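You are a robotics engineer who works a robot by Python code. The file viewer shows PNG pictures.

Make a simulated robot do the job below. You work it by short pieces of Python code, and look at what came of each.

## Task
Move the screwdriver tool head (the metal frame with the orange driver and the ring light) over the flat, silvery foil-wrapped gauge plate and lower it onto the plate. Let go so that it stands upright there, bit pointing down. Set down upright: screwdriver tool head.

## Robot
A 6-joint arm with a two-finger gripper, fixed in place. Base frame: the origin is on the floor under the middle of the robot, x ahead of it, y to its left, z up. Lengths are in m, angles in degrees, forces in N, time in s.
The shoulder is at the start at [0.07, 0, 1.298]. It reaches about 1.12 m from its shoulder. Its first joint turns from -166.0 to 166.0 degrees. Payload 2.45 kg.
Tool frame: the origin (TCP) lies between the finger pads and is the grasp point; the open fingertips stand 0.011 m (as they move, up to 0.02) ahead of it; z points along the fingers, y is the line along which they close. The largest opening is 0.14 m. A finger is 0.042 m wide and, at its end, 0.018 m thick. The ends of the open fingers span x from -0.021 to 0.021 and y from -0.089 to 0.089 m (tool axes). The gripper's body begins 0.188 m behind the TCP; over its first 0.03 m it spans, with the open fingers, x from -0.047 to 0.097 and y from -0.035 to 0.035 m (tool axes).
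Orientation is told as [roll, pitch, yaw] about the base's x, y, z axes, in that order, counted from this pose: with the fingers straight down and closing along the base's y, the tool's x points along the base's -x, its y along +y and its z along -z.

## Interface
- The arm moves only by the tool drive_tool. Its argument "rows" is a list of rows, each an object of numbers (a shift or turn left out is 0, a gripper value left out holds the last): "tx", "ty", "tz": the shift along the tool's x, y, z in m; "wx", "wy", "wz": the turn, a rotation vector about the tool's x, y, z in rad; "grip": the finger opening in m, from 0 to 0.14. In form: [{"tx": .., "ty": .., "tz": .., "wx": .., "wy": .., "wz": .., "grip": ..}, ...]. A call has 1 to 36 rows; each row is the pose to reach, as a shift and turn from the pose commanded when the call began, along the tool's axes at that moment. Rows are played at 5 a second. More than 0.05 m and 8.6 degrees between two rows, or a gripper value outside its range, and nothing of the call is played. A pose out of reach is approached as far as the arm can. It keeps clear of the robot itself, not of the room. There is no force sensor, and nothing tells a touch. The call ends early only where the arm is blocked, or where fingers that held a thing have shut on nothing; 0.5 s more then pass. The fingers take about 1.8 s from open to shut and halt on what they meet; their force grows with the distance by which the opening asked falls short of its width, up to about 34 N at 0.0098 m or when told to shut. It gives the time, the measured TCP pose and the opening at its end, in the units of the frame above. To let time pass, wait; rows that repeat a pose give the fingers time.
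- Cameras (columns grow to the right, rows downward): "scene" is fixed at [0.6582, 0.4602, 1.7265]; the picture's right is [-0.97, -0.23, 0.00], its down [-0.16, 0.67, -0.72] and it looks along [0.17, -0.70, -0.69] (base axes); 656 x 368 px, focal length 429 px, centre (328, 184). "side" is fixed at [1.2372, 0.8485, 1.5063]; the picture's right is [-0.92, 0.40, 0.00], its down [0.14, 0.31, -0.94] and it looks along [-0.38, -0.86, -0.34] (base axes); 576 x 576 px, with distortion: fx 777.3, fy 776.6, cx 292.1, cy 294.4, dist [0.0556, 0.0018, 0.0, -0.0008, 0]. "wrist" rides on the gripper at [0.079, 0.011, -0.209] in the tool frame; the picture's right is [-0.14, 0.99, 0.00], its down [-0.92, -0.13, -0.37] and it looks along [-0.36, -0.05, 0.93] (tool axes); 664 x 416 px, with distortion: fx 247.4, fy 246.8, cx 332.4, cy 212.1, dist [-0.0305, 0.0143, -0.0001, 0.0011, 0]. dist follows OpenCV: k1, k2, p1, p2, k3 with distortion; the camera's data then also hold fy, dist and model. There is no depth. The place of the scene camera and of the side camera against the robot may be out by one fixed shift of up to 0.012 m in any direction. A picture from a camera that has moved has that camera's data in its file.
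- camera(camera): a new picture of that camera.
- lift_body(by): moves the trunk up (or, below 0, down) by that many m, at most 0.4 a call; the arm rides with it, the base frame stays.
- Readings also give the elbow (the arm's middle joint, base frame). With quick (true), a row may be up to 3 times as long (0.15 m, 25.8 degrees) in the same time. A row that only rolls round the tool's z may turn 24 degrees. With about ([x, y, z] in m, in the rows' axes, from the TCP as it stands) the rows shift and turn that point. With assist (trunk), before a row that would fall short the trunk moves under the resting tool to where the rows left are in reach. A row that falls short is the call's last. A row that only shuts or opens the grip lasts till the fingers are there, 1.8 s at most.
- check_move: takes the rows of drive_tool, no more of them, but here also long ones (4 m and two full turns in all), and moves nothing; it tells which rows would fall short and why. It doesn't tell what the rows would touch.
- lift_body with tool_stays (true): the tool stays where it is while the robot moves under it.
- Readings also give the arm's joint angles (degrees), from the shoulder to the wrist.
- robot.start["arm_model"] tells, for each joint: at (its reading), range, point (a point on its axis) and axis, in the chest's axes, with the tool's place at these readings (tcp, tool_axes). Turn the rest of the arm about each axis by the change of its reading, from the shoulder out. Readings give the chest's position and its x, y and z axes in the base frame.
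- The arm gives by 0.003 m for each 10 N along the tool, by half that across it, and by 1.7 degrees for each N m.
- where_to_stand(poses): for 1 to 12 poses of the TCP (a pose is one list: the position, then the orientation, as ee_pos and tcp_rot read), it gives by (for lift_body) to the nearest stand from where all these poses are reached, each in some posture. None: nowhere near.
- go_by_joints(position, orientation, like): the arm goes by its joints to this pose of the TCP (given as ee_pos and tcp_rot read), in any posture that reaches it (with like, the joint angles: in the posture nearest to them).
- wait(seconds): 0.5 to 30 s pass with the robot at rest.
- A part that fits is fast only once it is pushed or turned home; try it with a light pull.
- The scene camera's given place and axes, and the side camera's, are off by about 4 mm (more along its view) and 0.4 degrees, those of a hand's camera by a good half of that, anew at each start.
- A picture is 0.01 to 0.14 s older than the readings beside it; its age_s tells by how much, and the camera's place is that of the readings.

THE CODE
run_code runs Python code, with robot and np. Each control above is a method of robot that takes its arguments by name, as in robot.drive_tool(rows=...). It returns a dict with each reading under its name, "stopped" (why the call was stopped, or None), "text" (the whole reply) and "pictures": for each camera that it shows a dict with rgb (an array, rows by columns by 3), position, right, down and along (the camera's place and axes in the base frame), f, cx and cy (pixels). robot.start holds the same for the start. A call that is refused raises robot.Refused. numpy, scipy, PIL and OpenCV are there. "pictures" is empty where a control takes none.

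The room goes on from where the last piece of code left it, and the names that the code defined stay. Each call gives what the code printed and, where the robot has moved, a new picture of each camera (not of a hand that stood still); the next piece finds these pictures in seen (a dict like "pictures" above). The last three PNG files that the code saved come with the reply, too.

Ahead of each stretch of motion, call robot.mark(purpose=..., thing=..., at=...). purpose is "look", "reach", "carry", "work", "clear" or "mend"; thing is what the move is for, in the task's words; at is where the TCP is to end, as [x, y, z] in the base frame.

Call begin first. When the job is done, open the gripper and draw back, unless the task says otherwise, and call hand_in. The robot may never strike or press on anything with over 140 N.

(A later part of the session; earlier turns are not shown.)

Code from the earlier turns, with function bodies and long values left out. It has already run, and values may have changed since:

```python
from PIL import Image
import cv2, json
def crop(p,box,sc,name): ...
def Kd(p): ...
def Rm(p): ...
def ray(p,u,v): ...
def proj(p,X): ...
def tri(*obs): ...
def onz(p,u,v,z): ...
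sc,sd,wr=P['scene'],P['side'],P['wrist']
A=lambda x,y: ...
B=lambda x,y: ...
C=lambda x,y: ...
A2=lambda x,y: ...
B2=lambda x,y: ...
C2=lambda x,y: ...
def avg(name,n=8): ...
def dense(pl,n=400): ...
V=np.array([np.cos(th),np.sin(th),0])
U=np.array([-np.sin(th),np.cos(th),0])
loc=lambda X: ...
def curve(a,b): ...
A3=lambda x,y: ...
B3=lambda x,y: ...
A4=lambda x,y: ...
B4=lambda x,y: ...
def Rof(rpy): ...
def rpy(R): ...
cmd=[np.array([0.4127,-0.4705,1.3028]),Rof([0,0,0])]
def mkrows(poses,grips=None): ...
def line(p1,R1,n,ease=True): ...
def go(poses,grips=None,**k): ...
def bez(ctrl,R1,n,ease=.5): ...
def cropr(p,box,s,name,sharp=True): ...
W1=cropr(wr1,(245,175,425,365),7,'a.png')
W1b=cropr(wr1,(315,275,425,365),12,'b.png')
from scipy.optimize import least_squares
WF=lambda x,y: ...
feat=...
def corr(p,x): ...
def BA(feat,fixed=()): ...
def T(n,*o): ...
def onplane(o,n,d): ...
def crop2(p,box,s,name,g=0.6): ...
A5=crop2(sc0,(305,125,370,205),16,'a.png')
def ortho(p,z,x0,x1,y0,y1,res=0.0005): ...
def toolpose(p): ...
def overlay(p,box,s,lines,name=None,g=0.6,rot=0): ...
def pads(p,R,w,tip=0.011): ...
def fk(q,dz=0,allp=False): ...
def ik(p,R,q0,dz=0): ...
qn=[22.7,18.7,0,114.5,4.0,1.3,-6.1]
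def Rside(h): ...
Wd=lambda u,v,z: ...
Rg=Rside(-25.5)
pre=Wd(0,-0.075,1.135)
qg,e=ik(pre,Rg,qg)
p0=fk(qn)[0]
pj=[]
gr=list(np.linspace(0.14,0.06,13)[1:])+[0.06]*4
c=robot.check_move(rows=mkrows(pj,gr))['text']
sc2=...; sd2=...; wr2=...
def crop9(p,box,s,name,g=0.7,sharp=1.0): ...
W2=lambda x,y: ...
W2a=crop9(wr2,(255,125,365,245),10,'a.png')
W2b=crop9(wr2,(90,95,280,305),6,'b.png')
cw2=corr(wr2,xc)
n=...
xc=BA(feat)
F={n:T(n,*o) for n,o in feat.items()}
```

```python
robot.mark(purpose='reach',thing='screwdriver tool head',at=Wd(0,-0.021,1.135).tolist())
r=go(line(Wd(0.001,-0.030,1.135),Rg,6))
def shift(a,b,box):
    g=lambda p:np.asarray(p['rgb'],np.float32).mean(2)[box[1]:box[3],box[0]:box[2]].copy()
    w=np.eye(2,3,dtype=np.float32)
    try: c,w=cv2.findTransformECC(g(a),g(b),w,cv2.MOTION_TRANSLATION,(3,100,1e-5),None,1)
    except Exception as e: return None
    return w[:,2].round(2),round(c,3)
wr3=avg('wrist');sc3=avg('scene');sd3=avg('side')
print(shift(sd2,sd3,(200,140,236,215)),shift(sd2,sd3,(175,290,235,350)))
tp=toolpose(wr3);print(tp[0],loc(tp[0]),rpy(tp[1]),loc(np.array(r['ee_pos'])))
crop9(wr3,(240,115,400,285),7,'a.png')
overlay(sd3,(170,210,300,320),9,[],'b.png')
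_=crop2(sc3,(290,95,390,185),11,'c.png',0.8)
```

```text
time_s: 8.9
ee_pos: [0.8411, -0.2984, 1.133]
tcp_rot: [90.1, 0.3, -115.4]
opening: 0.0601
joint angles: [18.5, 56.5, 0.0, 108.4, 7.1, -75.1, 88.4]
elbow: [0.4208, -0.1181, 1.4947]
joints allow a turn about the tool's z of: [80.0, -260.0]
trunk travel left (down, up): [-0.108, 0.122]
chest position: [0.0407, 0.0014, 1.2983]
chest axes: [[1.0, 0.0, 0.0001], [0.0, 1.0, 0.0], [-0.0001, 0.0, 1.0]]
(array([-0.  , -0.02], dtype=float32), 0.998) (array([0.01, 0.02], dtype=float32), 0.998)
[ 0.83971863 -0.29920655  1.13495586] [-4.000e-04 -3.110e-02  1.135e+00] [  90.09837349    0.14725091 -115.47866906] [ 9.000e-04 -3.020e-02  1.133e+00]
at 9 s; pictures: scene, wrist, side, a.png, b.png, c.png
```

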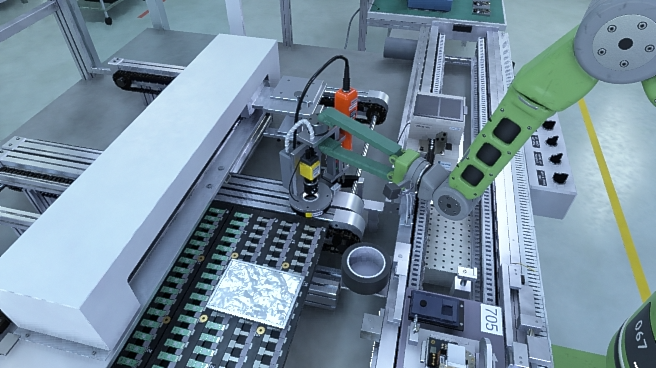

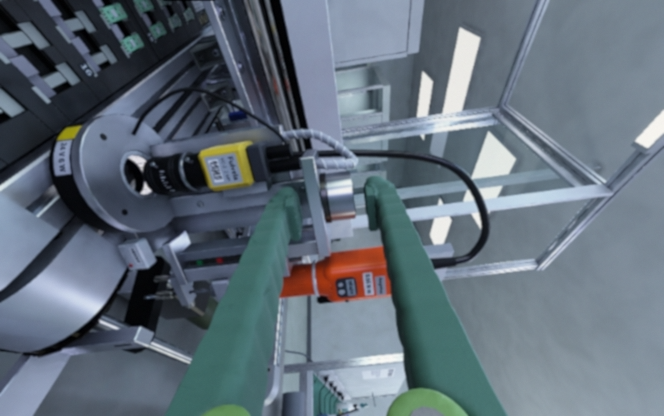

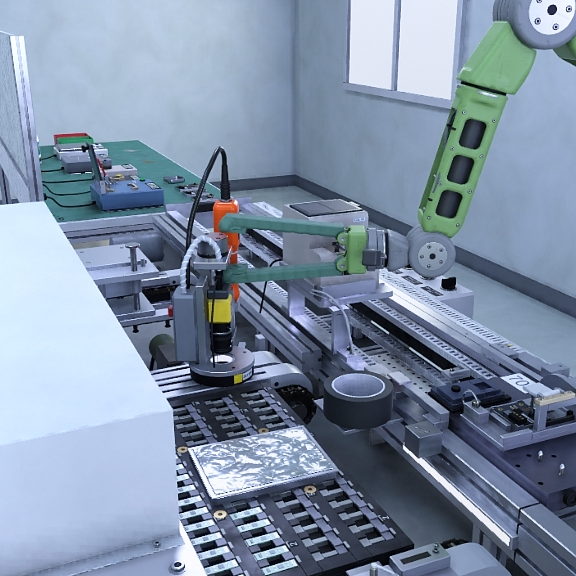

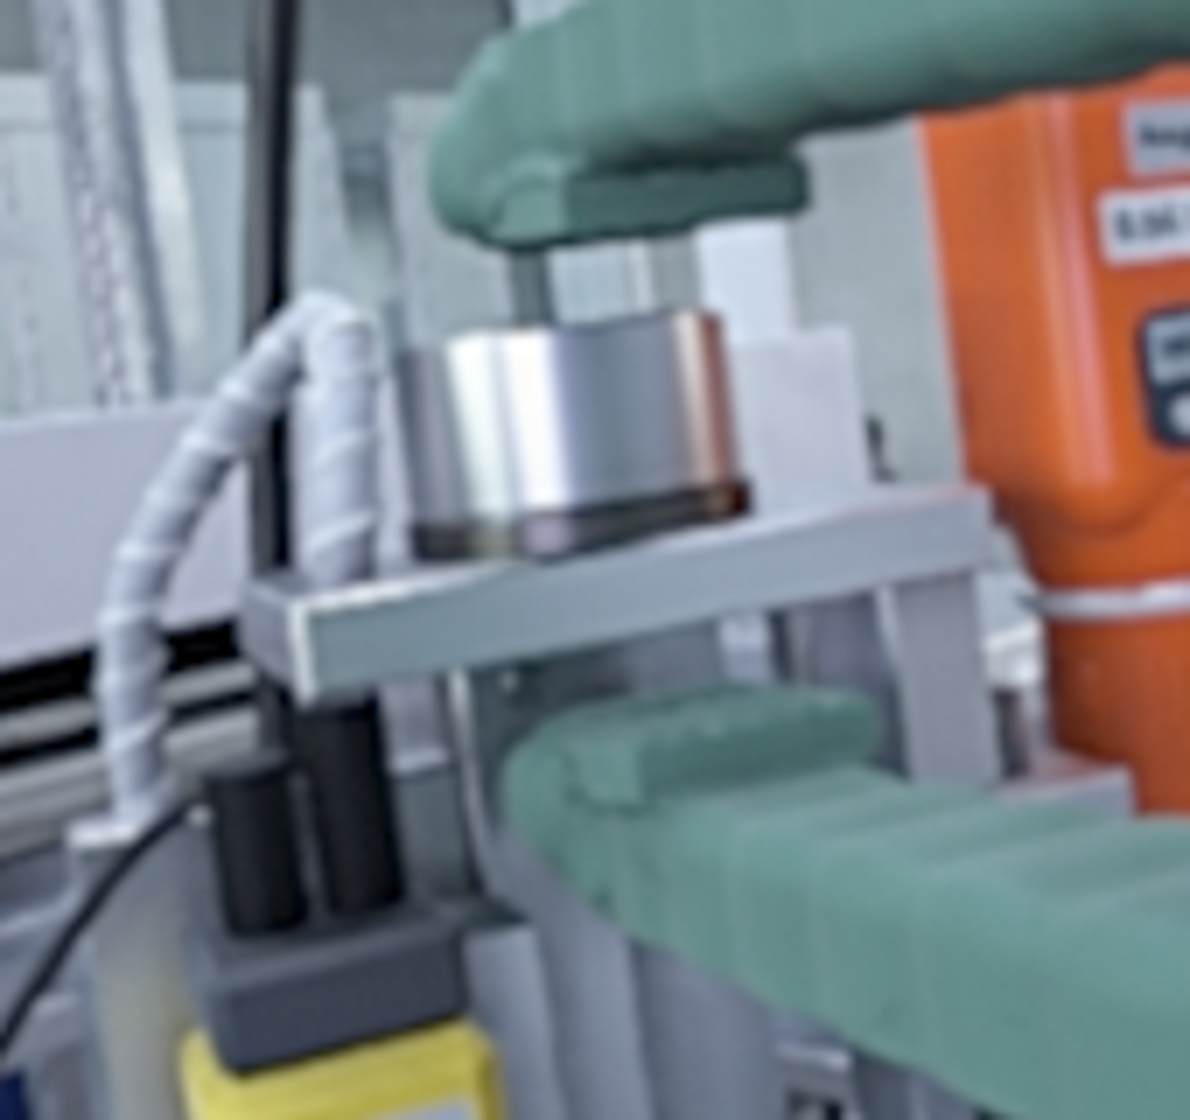

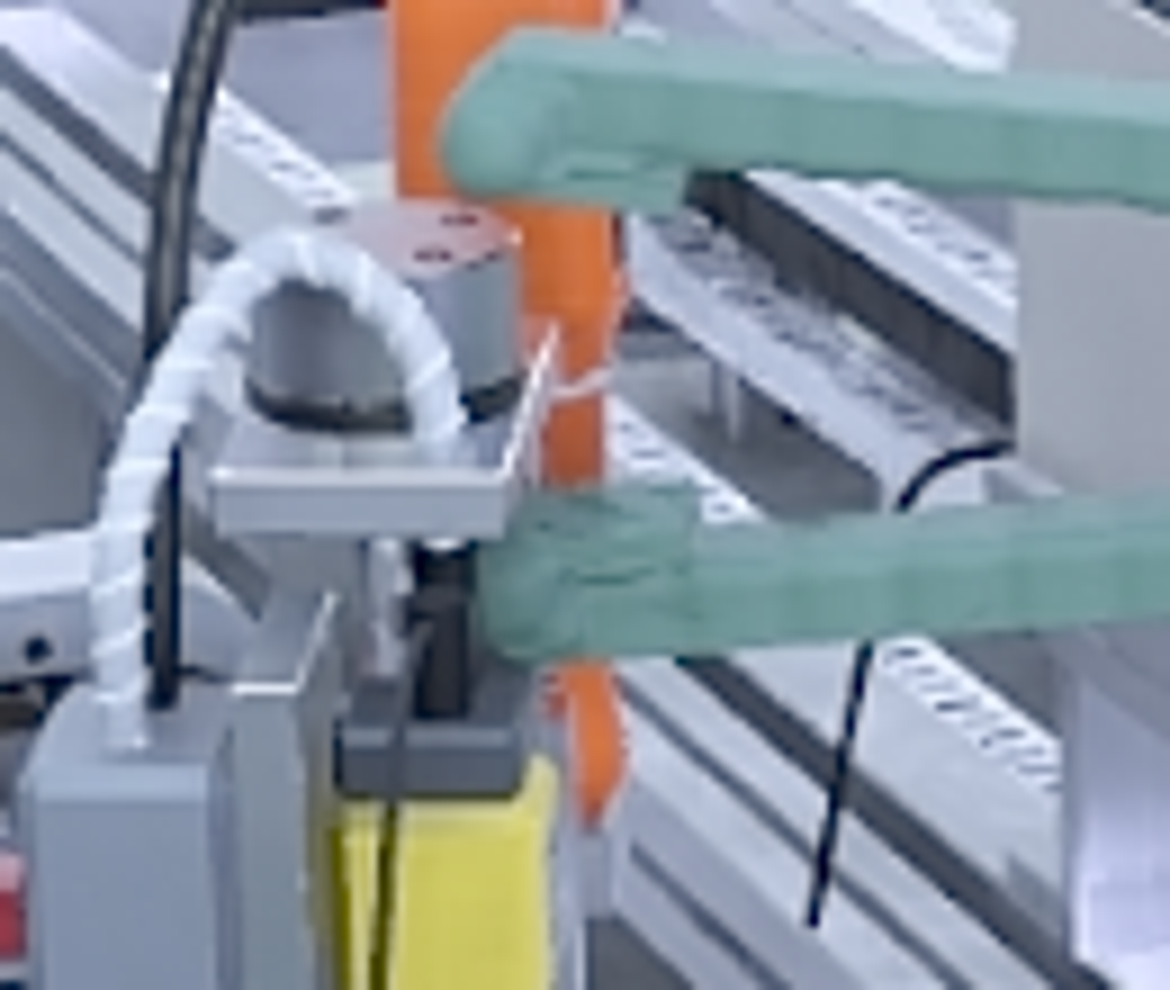

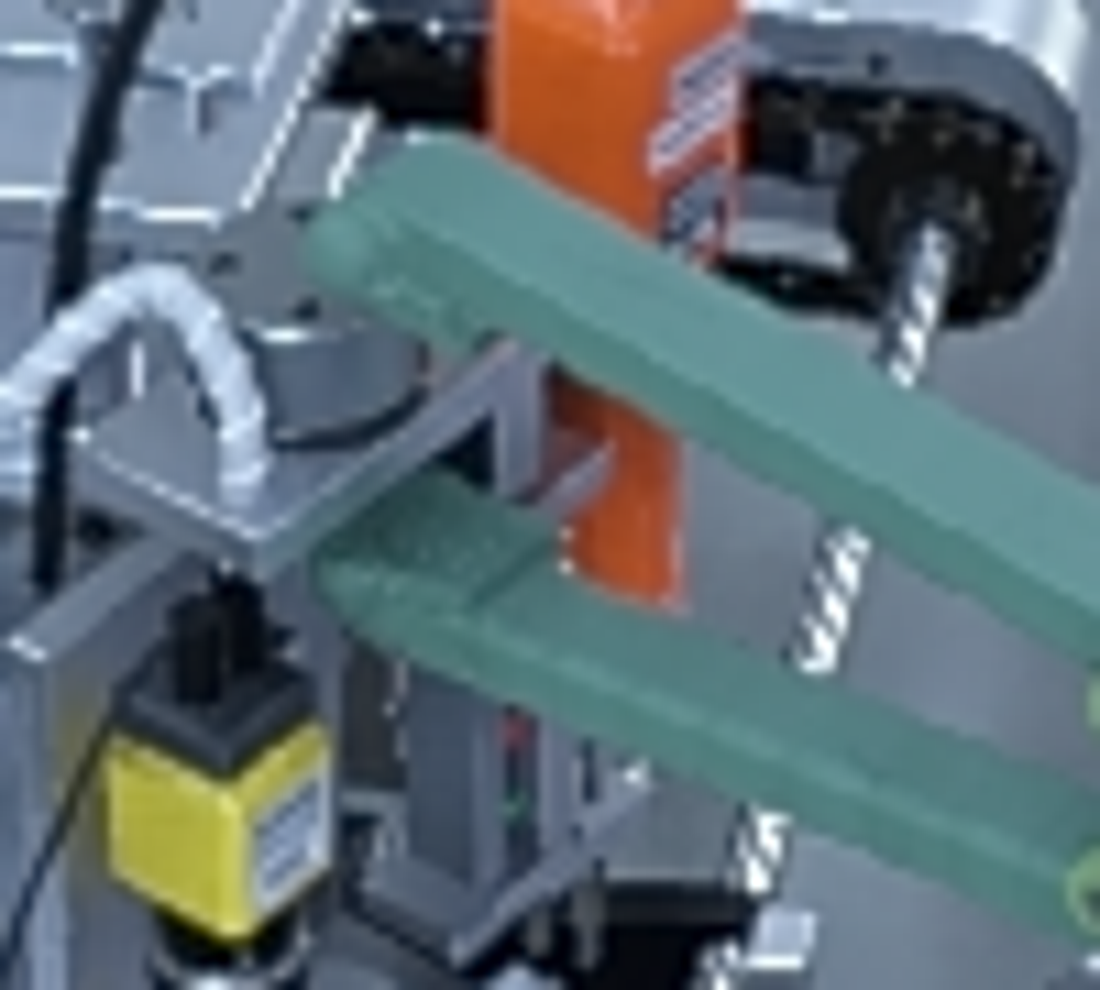

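```python
B6=lambda x,y:(sd3,170+x/9-.5,210+y/9-.5)
print('strip',onplane(B6(372,600),U,0.02),onplane(B6(398,640),U,0.0),'tip',onplane(B6(443,150),U,0.013))
robot.mark(purpose='reach',thing='screwdriver tool head',at=Wd(0.001,-0.0215,1.1355).tolist())
ps=line(Wd(0.001,-0.0215,1.1355),Rg,3)
ps+= [ps[-1]]*4
r=go(ps,[0.06,0.056,0.052,0.047,0.042,0.036,0.0])
wr4=avg('wrist');sc4=avg('scene');sd4=avg('side')
print(shift(sd2,sd4,(200,140,236,205)),shift(sd2,sd4,(175,290,235,350)),shift(sd2,sd4,(195,355,250,382)))
tp=toolpose(wr4);print(tp[0],loc(tp[0]),rpy(tp[1]),loc(np.array(r['ee_pos'])))
crop9(wr4,(240,115,400,285),7,'a.png')
_=overlay(sd4,(170,210,300,320),9,[],'b.png')
```

```text
strip [0.02   0.0023 1.0935] [-0.000e+00  7.000e-04  1.079e+00] tip [ 0.013  -0.0124  1.1753]
time_s: 11.3
ee_pos: [0.8489, -0.3038, 1.1339]
tcp_rot: [90.0, 0.3, -115.4]
opening: 0.0419
joint angles: [18.7, 56.9, 0.0, 106.8, 7.0, -73.9, 88.3]
elbow: [0.4218, -0.1206, 1.4921]
joints allow a turn about the tool's z of: [80.0, -260.0]
trunk travel left (down, up): [-0.108, 0.122]
chest position: [0.0402, 0.0003, 1.2986]
chest axes: [[1.0, 0.0, -0.0006], [0.0, 1.0, 0.0001], [0.0006, -0.0001, 1.0]]
(array([-0.05, -0.01], dtype=float32), 0.998) (array([-0.02, -0.02], dtype=float32), 0.997) (array([-0.03, -0.02], dtype=float32), 0.999)
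[ 0.84945498 -0.30268532  1.13398583] [ 6.000e-04 -2.080e-02  1.134e+00] [  90.0680255     0.11774137 -115.28509515] [-6.0000e-04 -2.0900e-02  1.1339e+00]
at 11 s; pictures: scene, wrist, side, a.png, b.png
```

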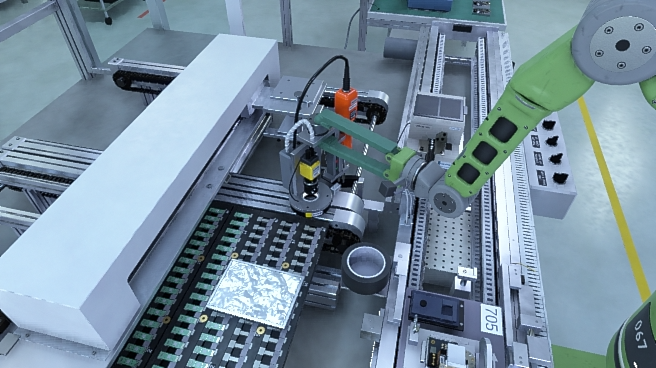

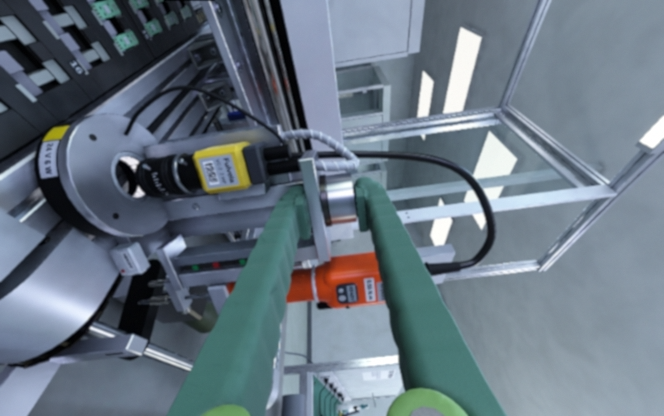

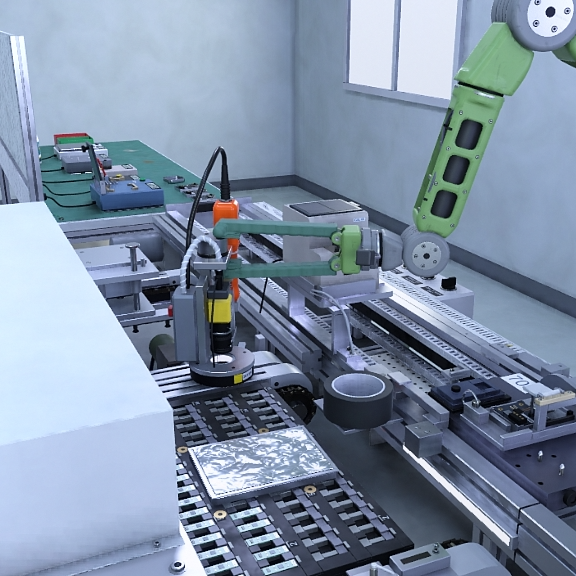

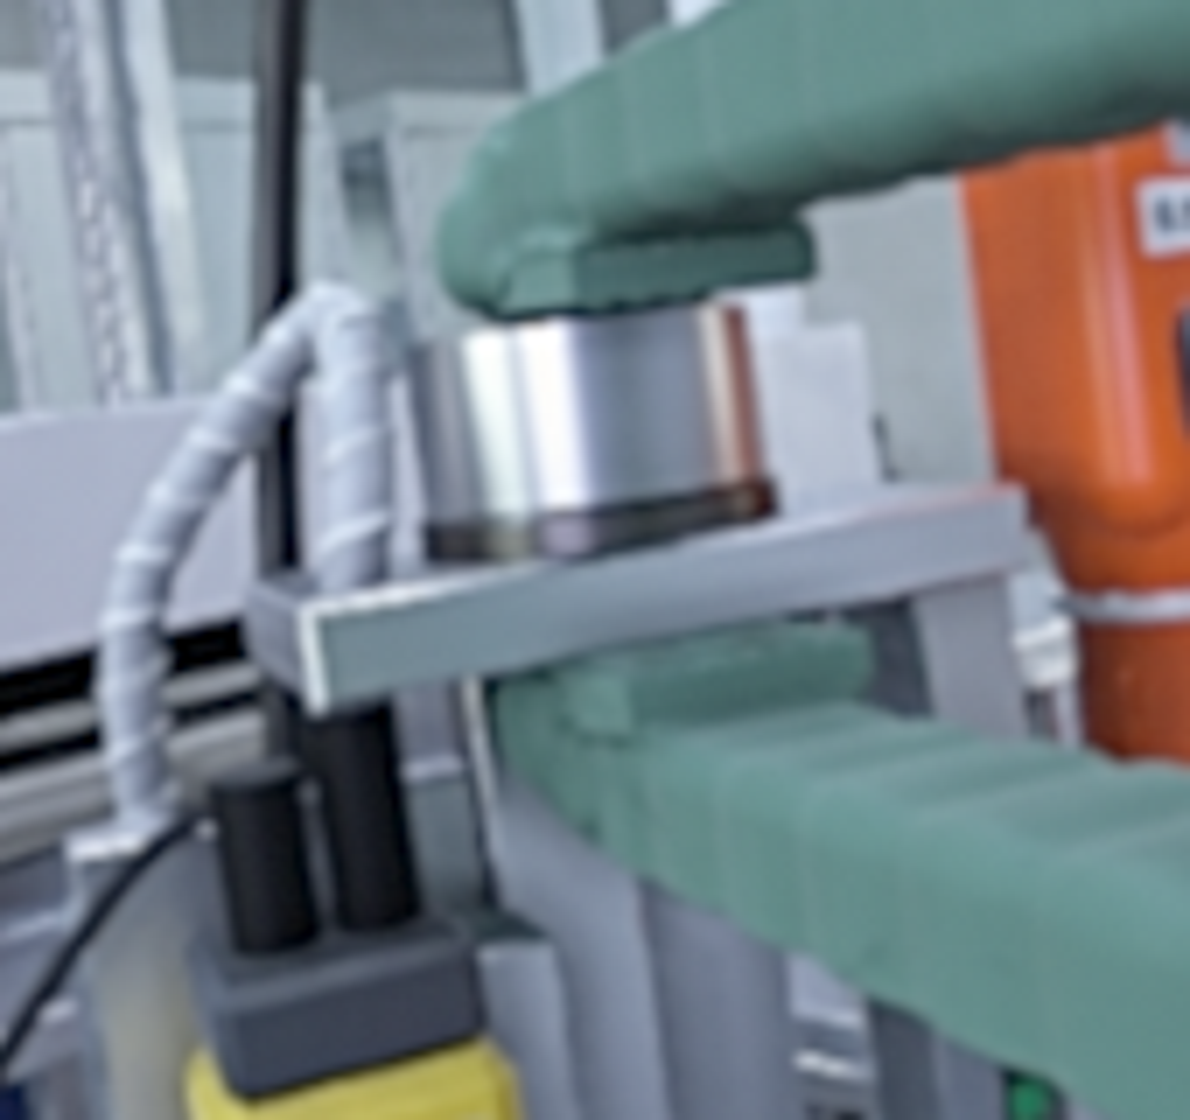

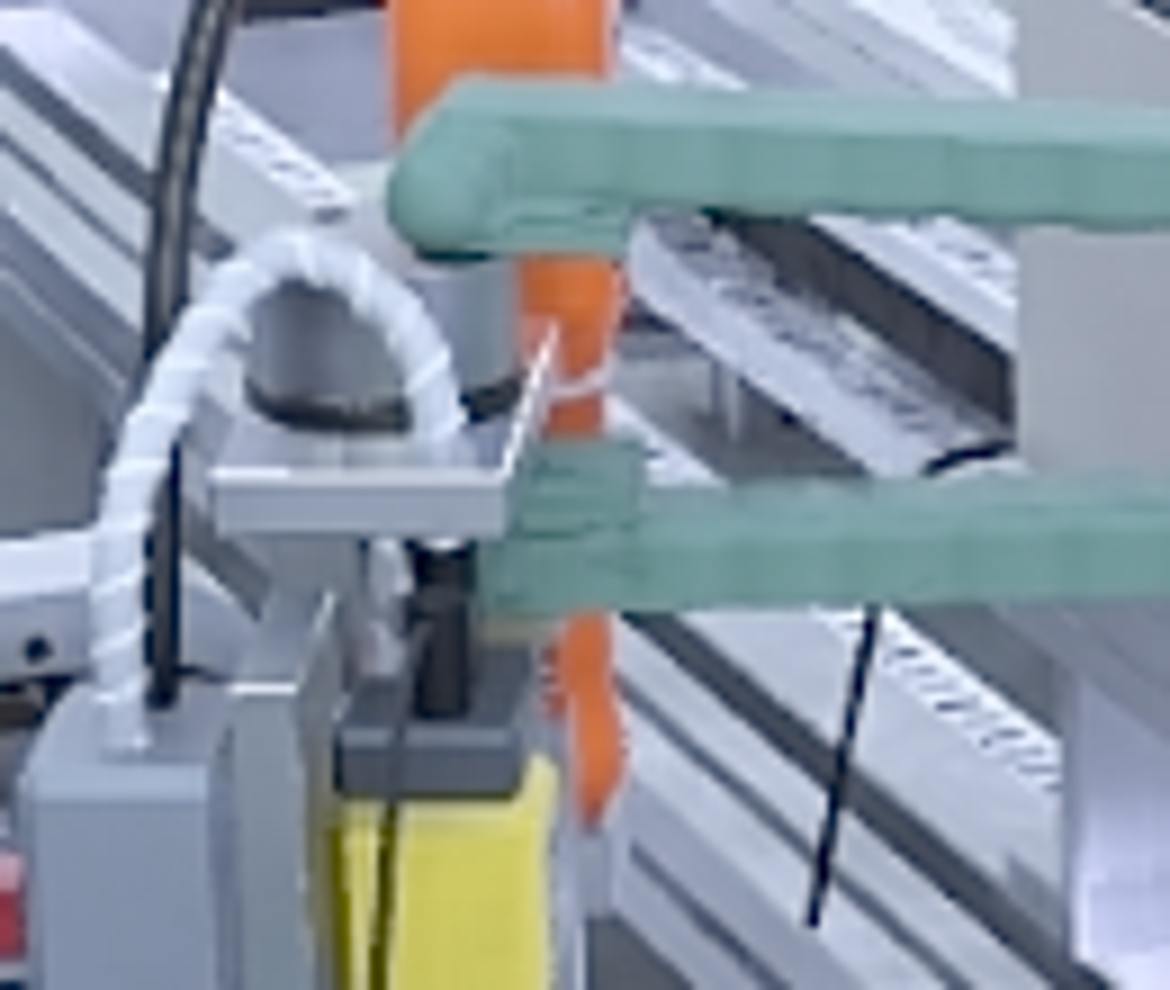

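```python
robot.mark(purpose='carry',thing='screwdriver tool head',at=[0.862,0.022,1.138])
g0=cmd[0].copy()
r=go(line(g0+[0,0,0.02],Rg,5))
wr5=avg('wrist');sc5=avg('scene');sd5=avg('side')
for b in[(40,115,150,235),(195,140,265,195),(330,255,375,305),(300,150,355,230)]: print(shift(wr4,wr5,b))
tp=toolpose(wr5);print(tp[0],loc(tp[0]),rpy(tp[1]),loc(np.array(r['ee_pos'])))
W5=crop9(wr5,(20,85,230,335),5,'a.png')
_=overlay(sd5,(160,200,300,400),6,[],'b.png')
```

```text
time_s: 13.7
ee_pos: [0.8475, -0.3035, 1.1569]
tcp_rot: [89.4, 0.1, -115.4]
opening: 0.0419
joint angles: [18.9, 53.5, 0.0, 108.6, 6.8, -71.7, 88.0]
elbow: [0.4096, -0.1153, 1.5115]
joints allow a turn about the tool's z of: [80.0, -260.0]
trunk travel left (down, up): [-0.108, 0.122]
chest position: [0.04, -0.0014, 1.2973]
chest axes: [[1.0, 0.0, -0.0011], [0.0, 1.0, 0.0005], [0.0011, -0.0005, 1.0]]
(array([ 0.47, -0.52], dtype=float32), 0.705)
(array([-0.06,  0.05], dtype=float32), 0.998)
(array([-0.18,  0.01], dtype=float32), 0.993)
(array([-0.09, -0.02], dtype=float32), 0.984)
[ 0.84791967 -0.30417799  1.15637182] [-0.0014 -0.0216  1.1564] [ 8.94852634e+01 -3.55206328e-02 -1.15254323e+02] [-1.0000e-03 -2.2200e-02  1.1569e+00]
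at 14 s; pictures: scene, wrist, side, a.png, b.png
```

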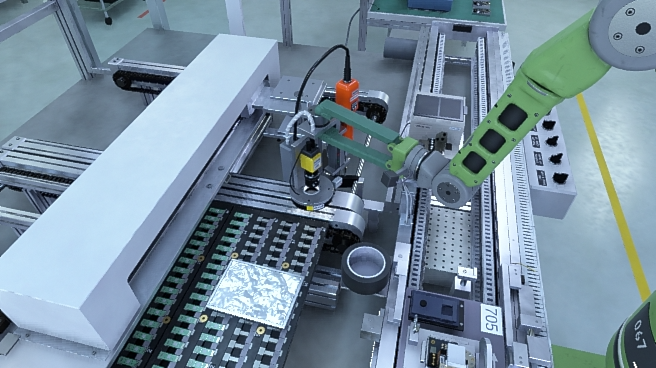

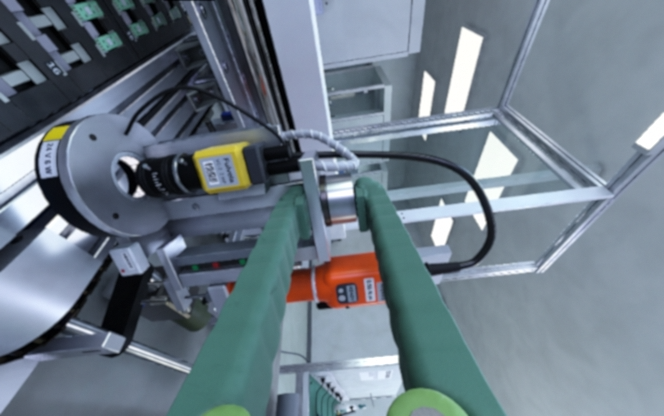

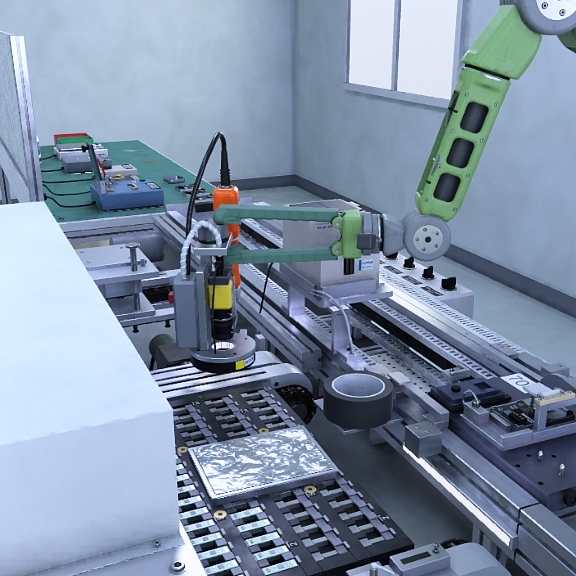

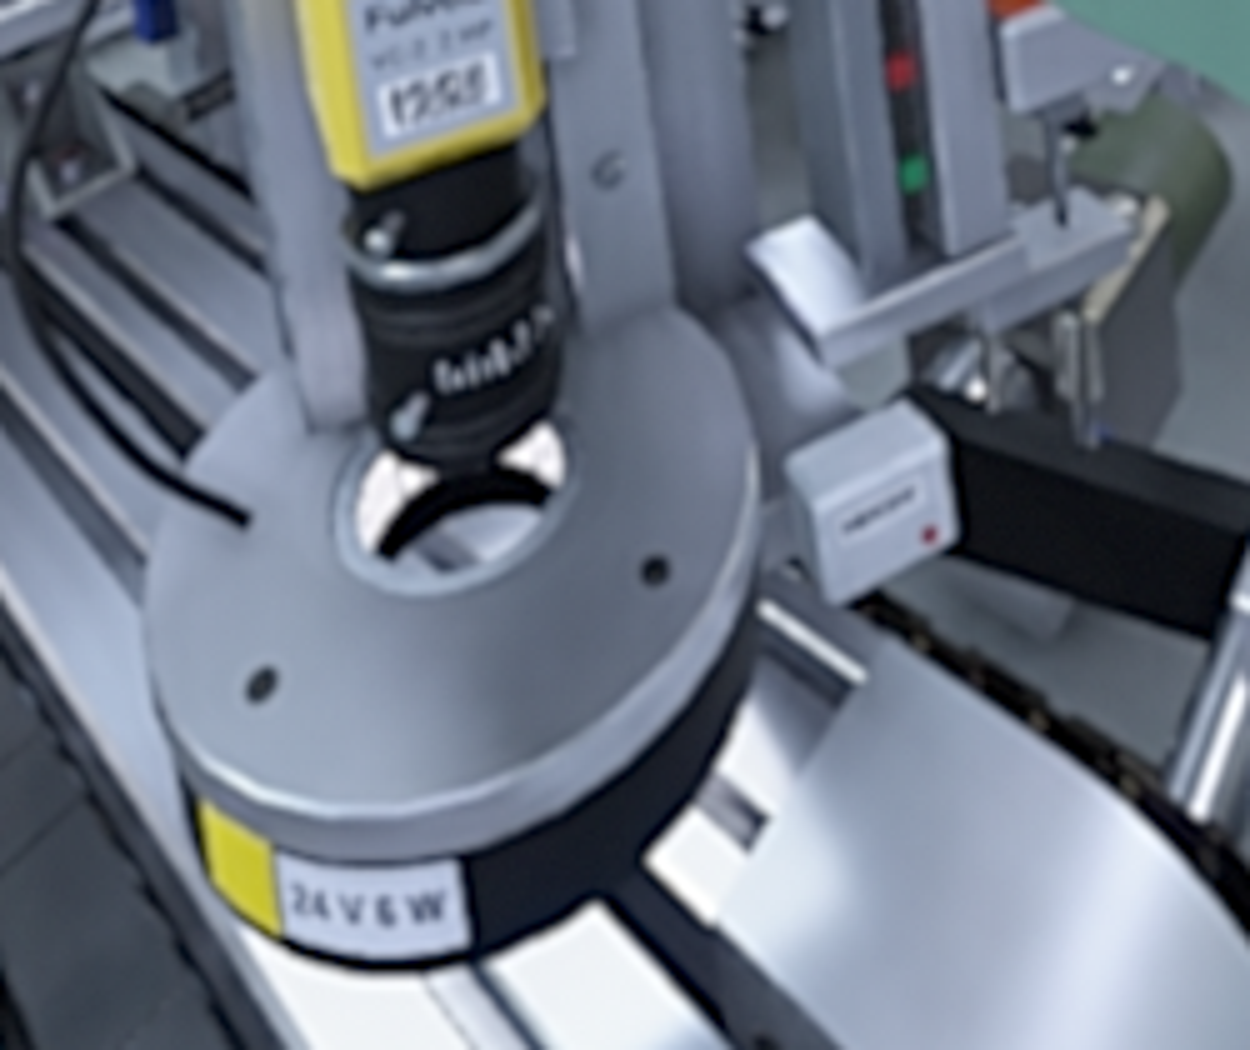

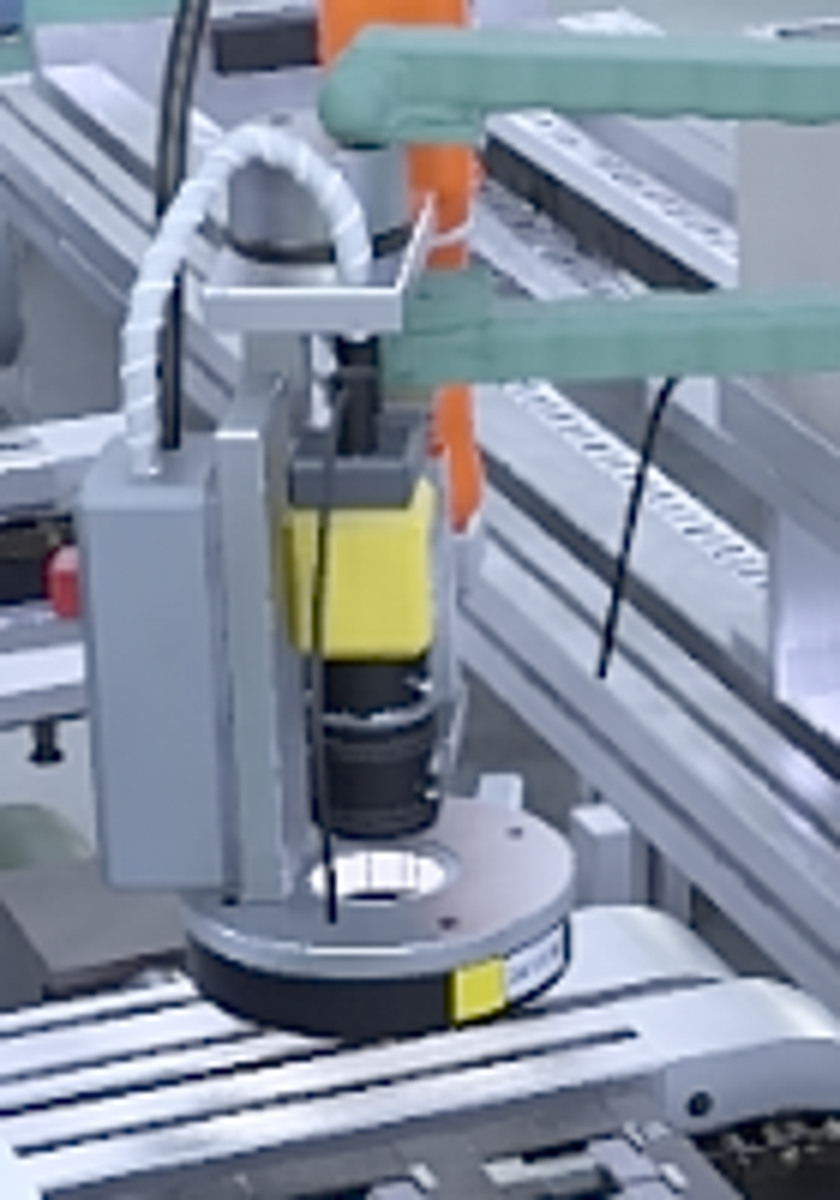

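```python
from scipy.interpolate import PchipInterpolator
hv=np.array([0.8645,0.014,1.156]);p0=cmd[0].copy()
n=30;ps=[]
sm=lambda s:(lambda t:t*t*(3-2*t))(np.clip(s,0,1))
zf=PchipInterpolator([0,0.03,0.3,0.65,0.97,1],[p0[2],p0[2]+0.004,1.222,1.218,hv[2]+0.003,hv[2]])
for i in range(1,n+1):
    s=i/n;a=sm((s-0.1)/0.75);b=sm((s-0.15)/0.68)
    p=p0+(hv-p0)*a;p[2]=zf(s)
    R=Rof([90+0.4*b,0.1*b,-115.5-44.5*b]);ps.append((p,R))
    if i%3==0: print(p.round(3),'bit',(p+R@[-0.088,-0.236,0.010]).round(3))
c=robot.check_move(rows=mkrows(ps))['text'];print(c)
if c.startswith('every'):
    robot.mark(purpose='carry',thing='screwdriver tool head',at=[0.8645,0.014,1.138])
    r=go(ps)
    wr6=avg('wrist');sc6=avg('scene');sd6=avg('side')
    for b in[(195,140,265,195),(330,255,375,305),(112,245,145,275)]: print(shift(wr5,wr6,b))
    tp=toolpose(wr6);print(tp[0],rpy(tp[1]))
    W6=crop9(wr6,(0,60,230,360),4,'a.png')
    B7=crop2(sd6,(170,370,370,530),6,'b.png',0.8)
    A7=crop2(sc6,(190,190,370,340),6,'c.png',0.8)
```

```text
[ 0.849 -0.302  1.176] bit [ 0.82  -0.386  0.94 ]
[ 0.85  -0.287  1.206] bit [ 0.82 -0.37  0.97]
[ 0.852 -0.247  1.222] bit [ 0.815 -0.327  0.986]
[ 0.854 -0.191  1.222] bit [ 0.807 -0.266  0.986]
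[ 0.858 -0.128  1.221] bit [ 0.799 -0.194  0.985]
[ 0.86  -0.068  1.219] bit [ 0.792 -0.124  0.983]
[ 0.863 -0.019  1.214] bit [ 0.788 -0.065  0.978]
[0.864 0.01  1.195] bit [ 0.786 -0.031  0.959]
[0.864 0.014 1.171] bit [ 0.786 -0.027  0.935]
[0.864 0.014 1.156] bit [ 0.786 -0.027  0.92 ]
every row is in reach
time_s: 19.9
ee_pos: [0.864, 0.0117, 1.1565]
tcp_rot: [90.3, -0.1, -160.0]
opening: 0.0419
joint angles: [-24.6, 77.7, 0.0, 47.9, 92.4, -93.9, 35.6]
elbow: [0.4454, 0.1769, 1.3479]
joints allow a turn about the tool's z of: [130.0, -200.0]
trunk travel left (down, up): [-0.108, 0.122]
chest position: [0.0403, -0.001, 1.2973]
chest axes: [[1.0, 0.0, -0.0014], [0.0, 1.0, 0.0001], [0.0014, -0.0001, 1.0]]
(array([-0.16,  0.06], dtype=float32), 0.96)
(array([-0.15,  0.2 ], dtype=float32), 0.885)
(array([-0.48,  0.77], dtype=float32), 0.771)
[0.8625421  0.01100552 1.15744736] [  90.37774981   -0.26768741 -159.99646427]
at 20 s; pictures: scene, wrist, side, a.png, b.png, c.png
```

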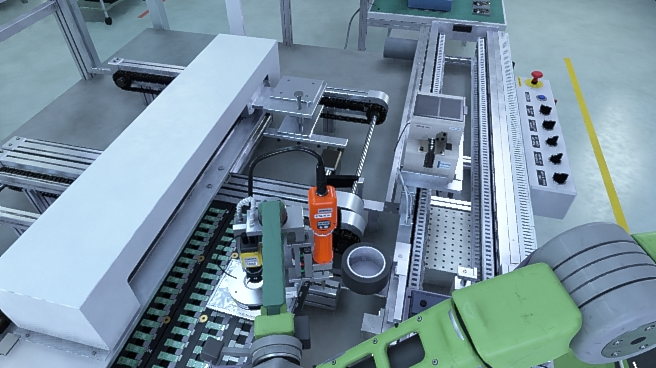

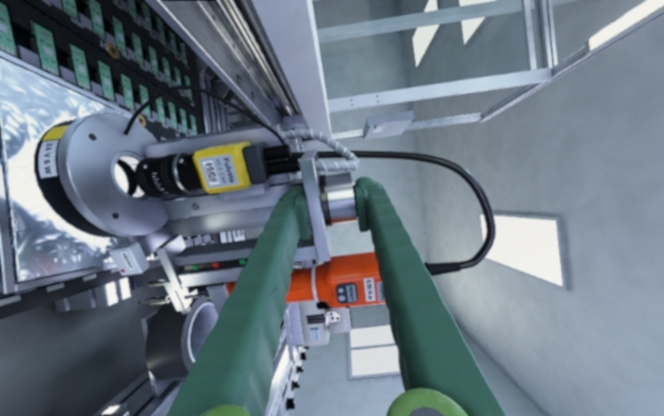

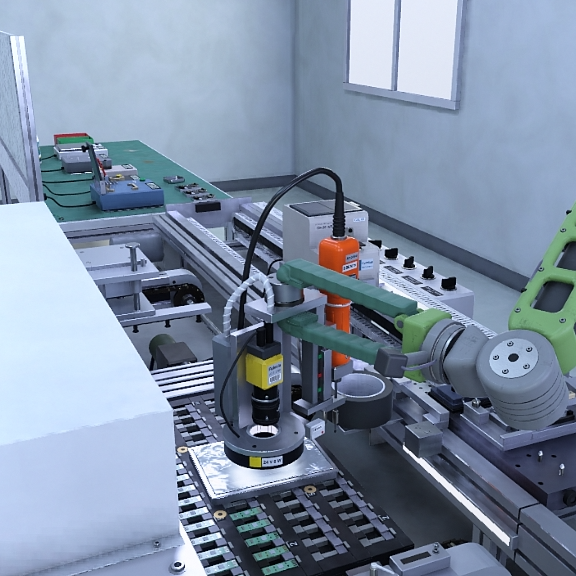

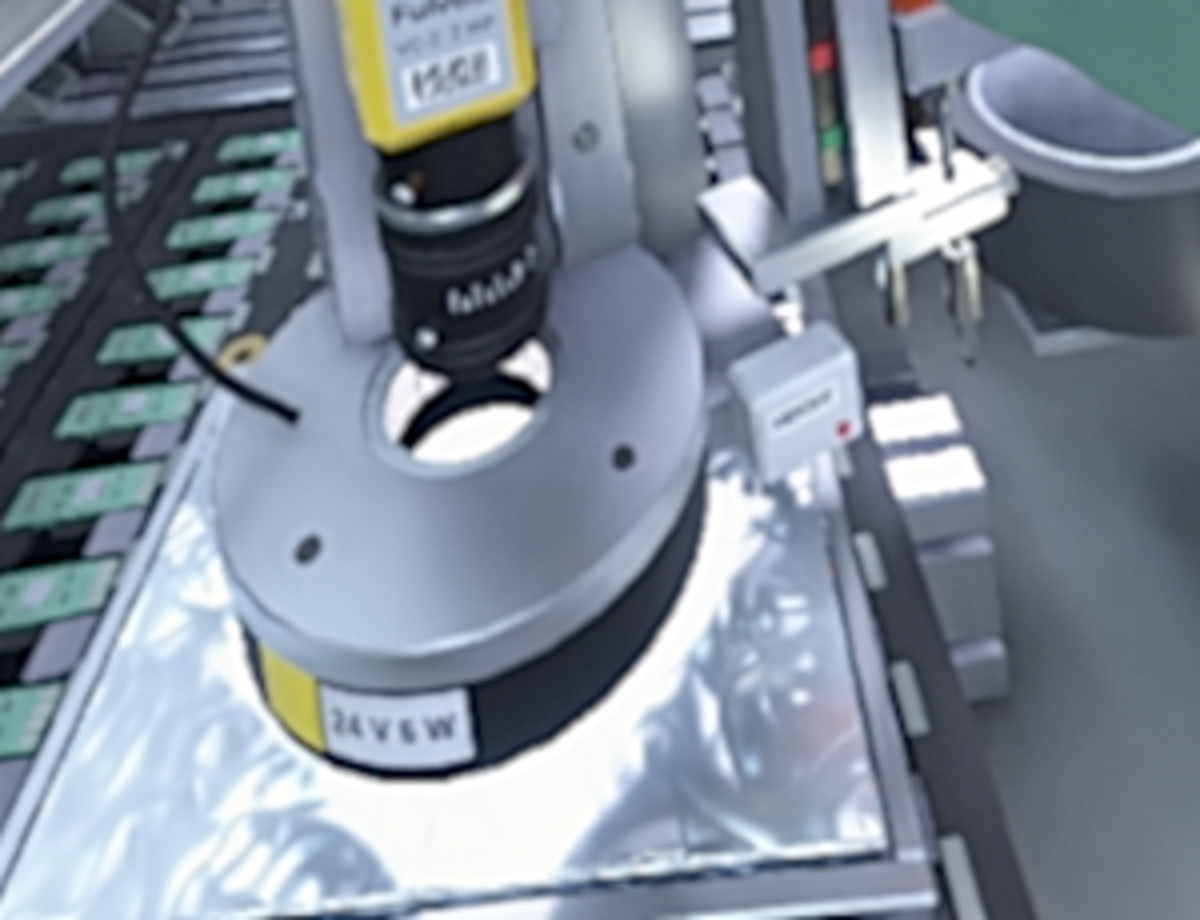

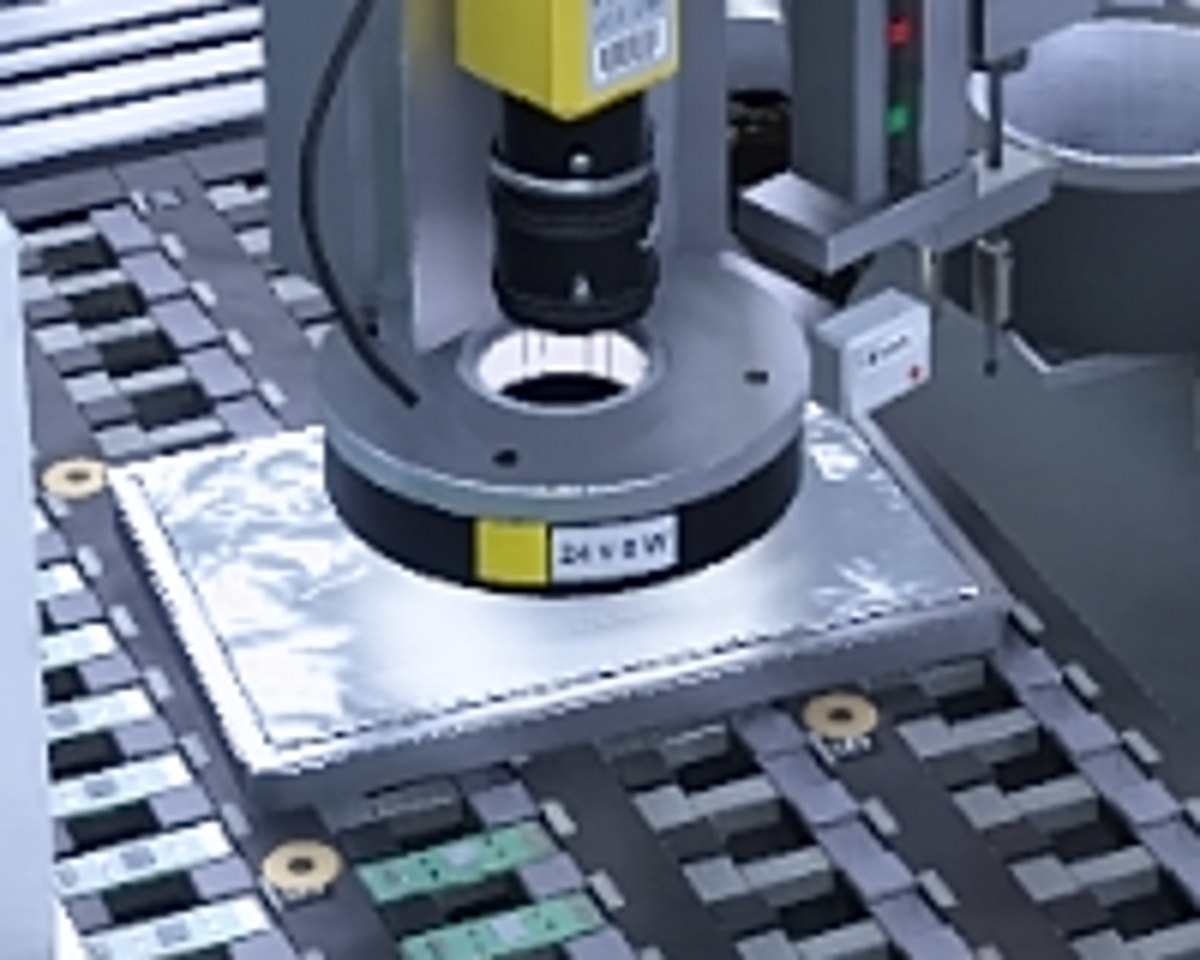

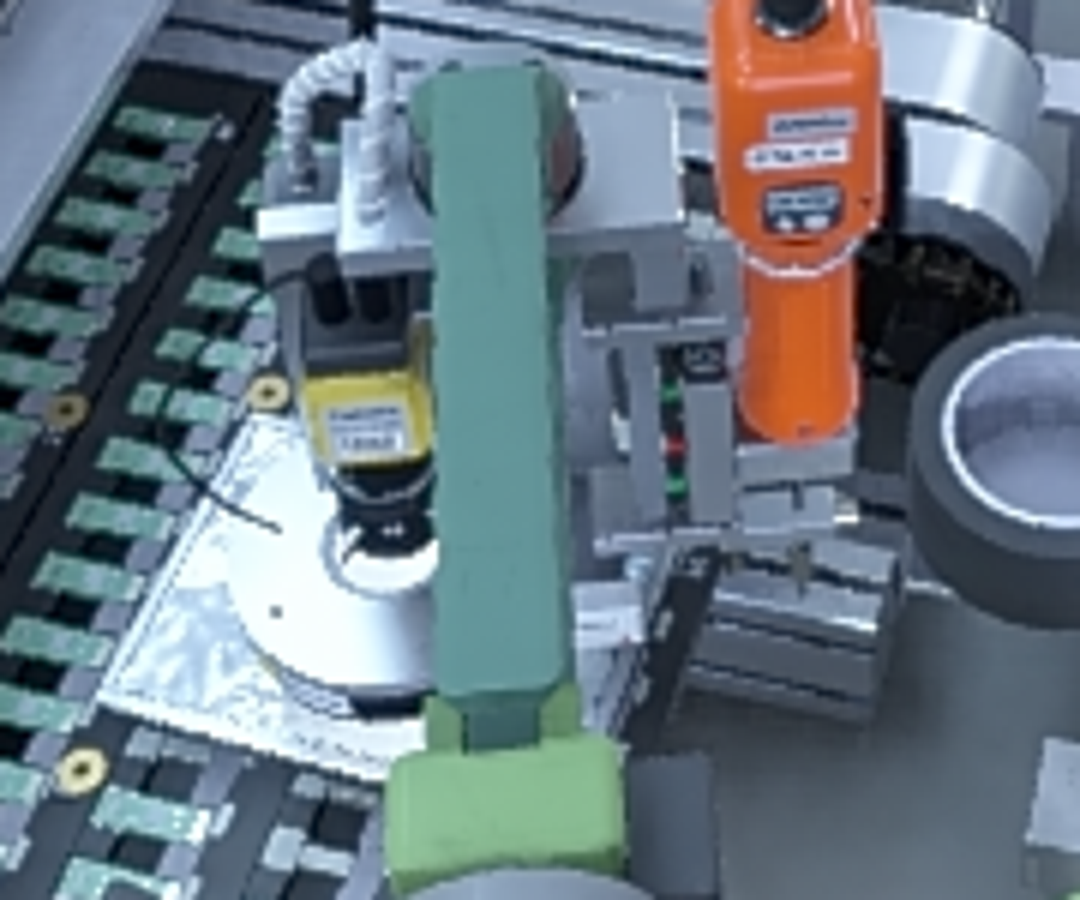

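```python
a=T('rh1',W6(309,549),B7(505,457),A7(276,611))
b=T('rh2',W6(623,457),B7(757,376))
T('red',W6(821,57),B7(899,30),A7(673,447))
T('g2',W6(831,138),B7(897,117),A7(677,486))
T('led',W6(843,429),B7(915,372))
T('rod',W6(898,326),B7(932,303),A7(737,568))
T('bit',W6(970,364),B7(991,375))
T('yellow br',W6(324,752),B7(549,585))
T('c_nr',W6(935,866),B7(1015,602),A2(660,620))
T('w1',W6(241,355),B7(76,477),A7(268,392))
T('profile corner',W6(985,485),A7(880,628))
for o in [W6(1035,915),W6(920,560),B7(1190,715),B7(935,385),A7(635,750),A7(720,565)]:
    print(onz(corr(o[0],xc),o[1],o[2],0.930))
for o in [B7(560,594),B7(560,520),B7(560,490)]:
    a_,r_=ray(corr(o[0],xc),o[1],o[2]);print(a_+r_*(0.0685-a_[1])/r_[1])
```

```text
rh1 [0.9397 0.0531 0.9849] [ 0.3606 -0.0926  0.9849] [[0.7, -1.3], [0.3, 0.4], [0.4, 0.0]]
rh2 [0.8781 0.0438 0.9847] [ 0.3257 -0.1441  0.9847] [[0.7, -0.4], [0.2, 0.3]]
red [ 0.8206 -0.0061  1.0337] [ 0.2559 -0.1746  1.0337] [[0.5, -1.1], [0.4, 0.3], [0.3, 0.1]]
g2 [ 0.8204 -0.0068  1.0117] [ 0.2552 -0.1744  1.0117] [[0.3, -1.2], [0.5, 0.1], [0.2, 0.0]]
led [0.8301 0.0236 0.9639] [ 0.2868 -0.1788  0.9639] [[0.7, -0.5], [0.3, 0.3]]
rod [ 0.8055 -0.0175  0.953 ] [ 0.2391 -0.1833  0.953 ] [[3.0, -0.6], [0.5, 1.5], [-0.2, 0.2]]
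bit [ 0.783  -0.0313  0.9233] [ 0.2169 -0.1977  0.9233] [[0.3, -0.3], [0.2, 0.2]]
yellow br [0.9356 0.0666 0.961 ] [ 0.371  -0.1021  0.961 ] [[0.7, -0.2], [0.2, 0.3]]
c_nr [0.8342 0.0818 0.9412] [ 0.3411 -0.2001  0.9412] [[-5.0, -1.5], [0.3, -0.8], [0.7, -0.4]]
w1 [ 1.0009 -0.0649  0.9302] [0.2804 0.0135 0.9302] [[0.1, -0.4], [-0.0, 0.1], [0.2, 0.1]]
profile corner [ 0.7671 -0.0798  0.834 ] [ 0.1663 -0.1911  0.834 ] [[-0.2, 0.2], [-0.0, -0.1]]
[0.8166 0.0793 0.93  ]
[0.816  0.0242 0.93  ]
[0.813  0.1206 0.93  ]
[ 0.8027 -0.0227  0.93  ]
[0.8242 0.0441 0.93  ]
[ 0.8158 -0.0323  0.93  ]
[0.93417521 0.0685     0.95997135]
[0.93393205 0.0685     0.97754622]
[0.93383381 0.0685     0.98461573]
at 20 s; pictures: none, as the robot has not moved
```

```python
dn=cmd[0]+[0.001,0.002,-0.0185]
robot.mark(purpose='carry',thing='screwdriver tool head',at=dn.tolist())
r=go(line(dn,cmd[1],7))
wr7=avg('wrist');sc7=avg('scene');sd7=avg('side')
for b,X in[((248,452,286,472),[0.9356,0.0666,0.969]),((250,355,282,392),[0.915,0.03,1.07]),((322,240,358,280),[0.785,-0.01,1.19])]:
    print(shift(sd6,sd7,b),np.diff(proj(corr(sd,xc),[X,np.array(X)+[0.001,0.002,-0.0185]]),axis=0))
tp=toolpose(wr7);print(tp[0],rpy(tp[1]))
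W7=crop9(wr7,(0,60,230,360),4,'a.png')
B8=crop2(sd7,(170,370,370,530),6,'b.png',0.8)
A8=crop2(sc7,(190,190,370,340),6,'c.png',0.8)
```

```text
time_s: 21.5
ee_pos: [0.8636, 0.0131, 1.1413]
tcp_rot: [90.4, 0.2, -160.1]
opening: 0.0419
joint angles: [-24.7, 80.3, 0.0, 45.1, 92.5, -94.2, 35.6]
elbow: [0.4485, 0.1736, 1.3284]
joints allow a turn about the tool's z of: [130.0, -200.0]
trunk travel left (down, up): [-0.108, 0.122]
chest position: [0.0398, -0.001, 1.2974]
chest axes: [[1.0, 0.0, -0.0009], [0.0, 1.0, 0.0001], [0.0009, -0.0001, 1.0]]
None [[ 0.04176757 13.85723411]]
(array([-5.45, 10.11], dtype=float32), 0.718) [[ 0.03659108 14.08350701]]
None [[-0.28977528 13.9411407 ]]
[0.8641647  0.0136206  1.14091257] [ 9.04171683e+01  7.93690941e-02 -1.60030689e+02]
at 22 s; pictures: scene, wrist, side, a.png, b.png, c.png
```

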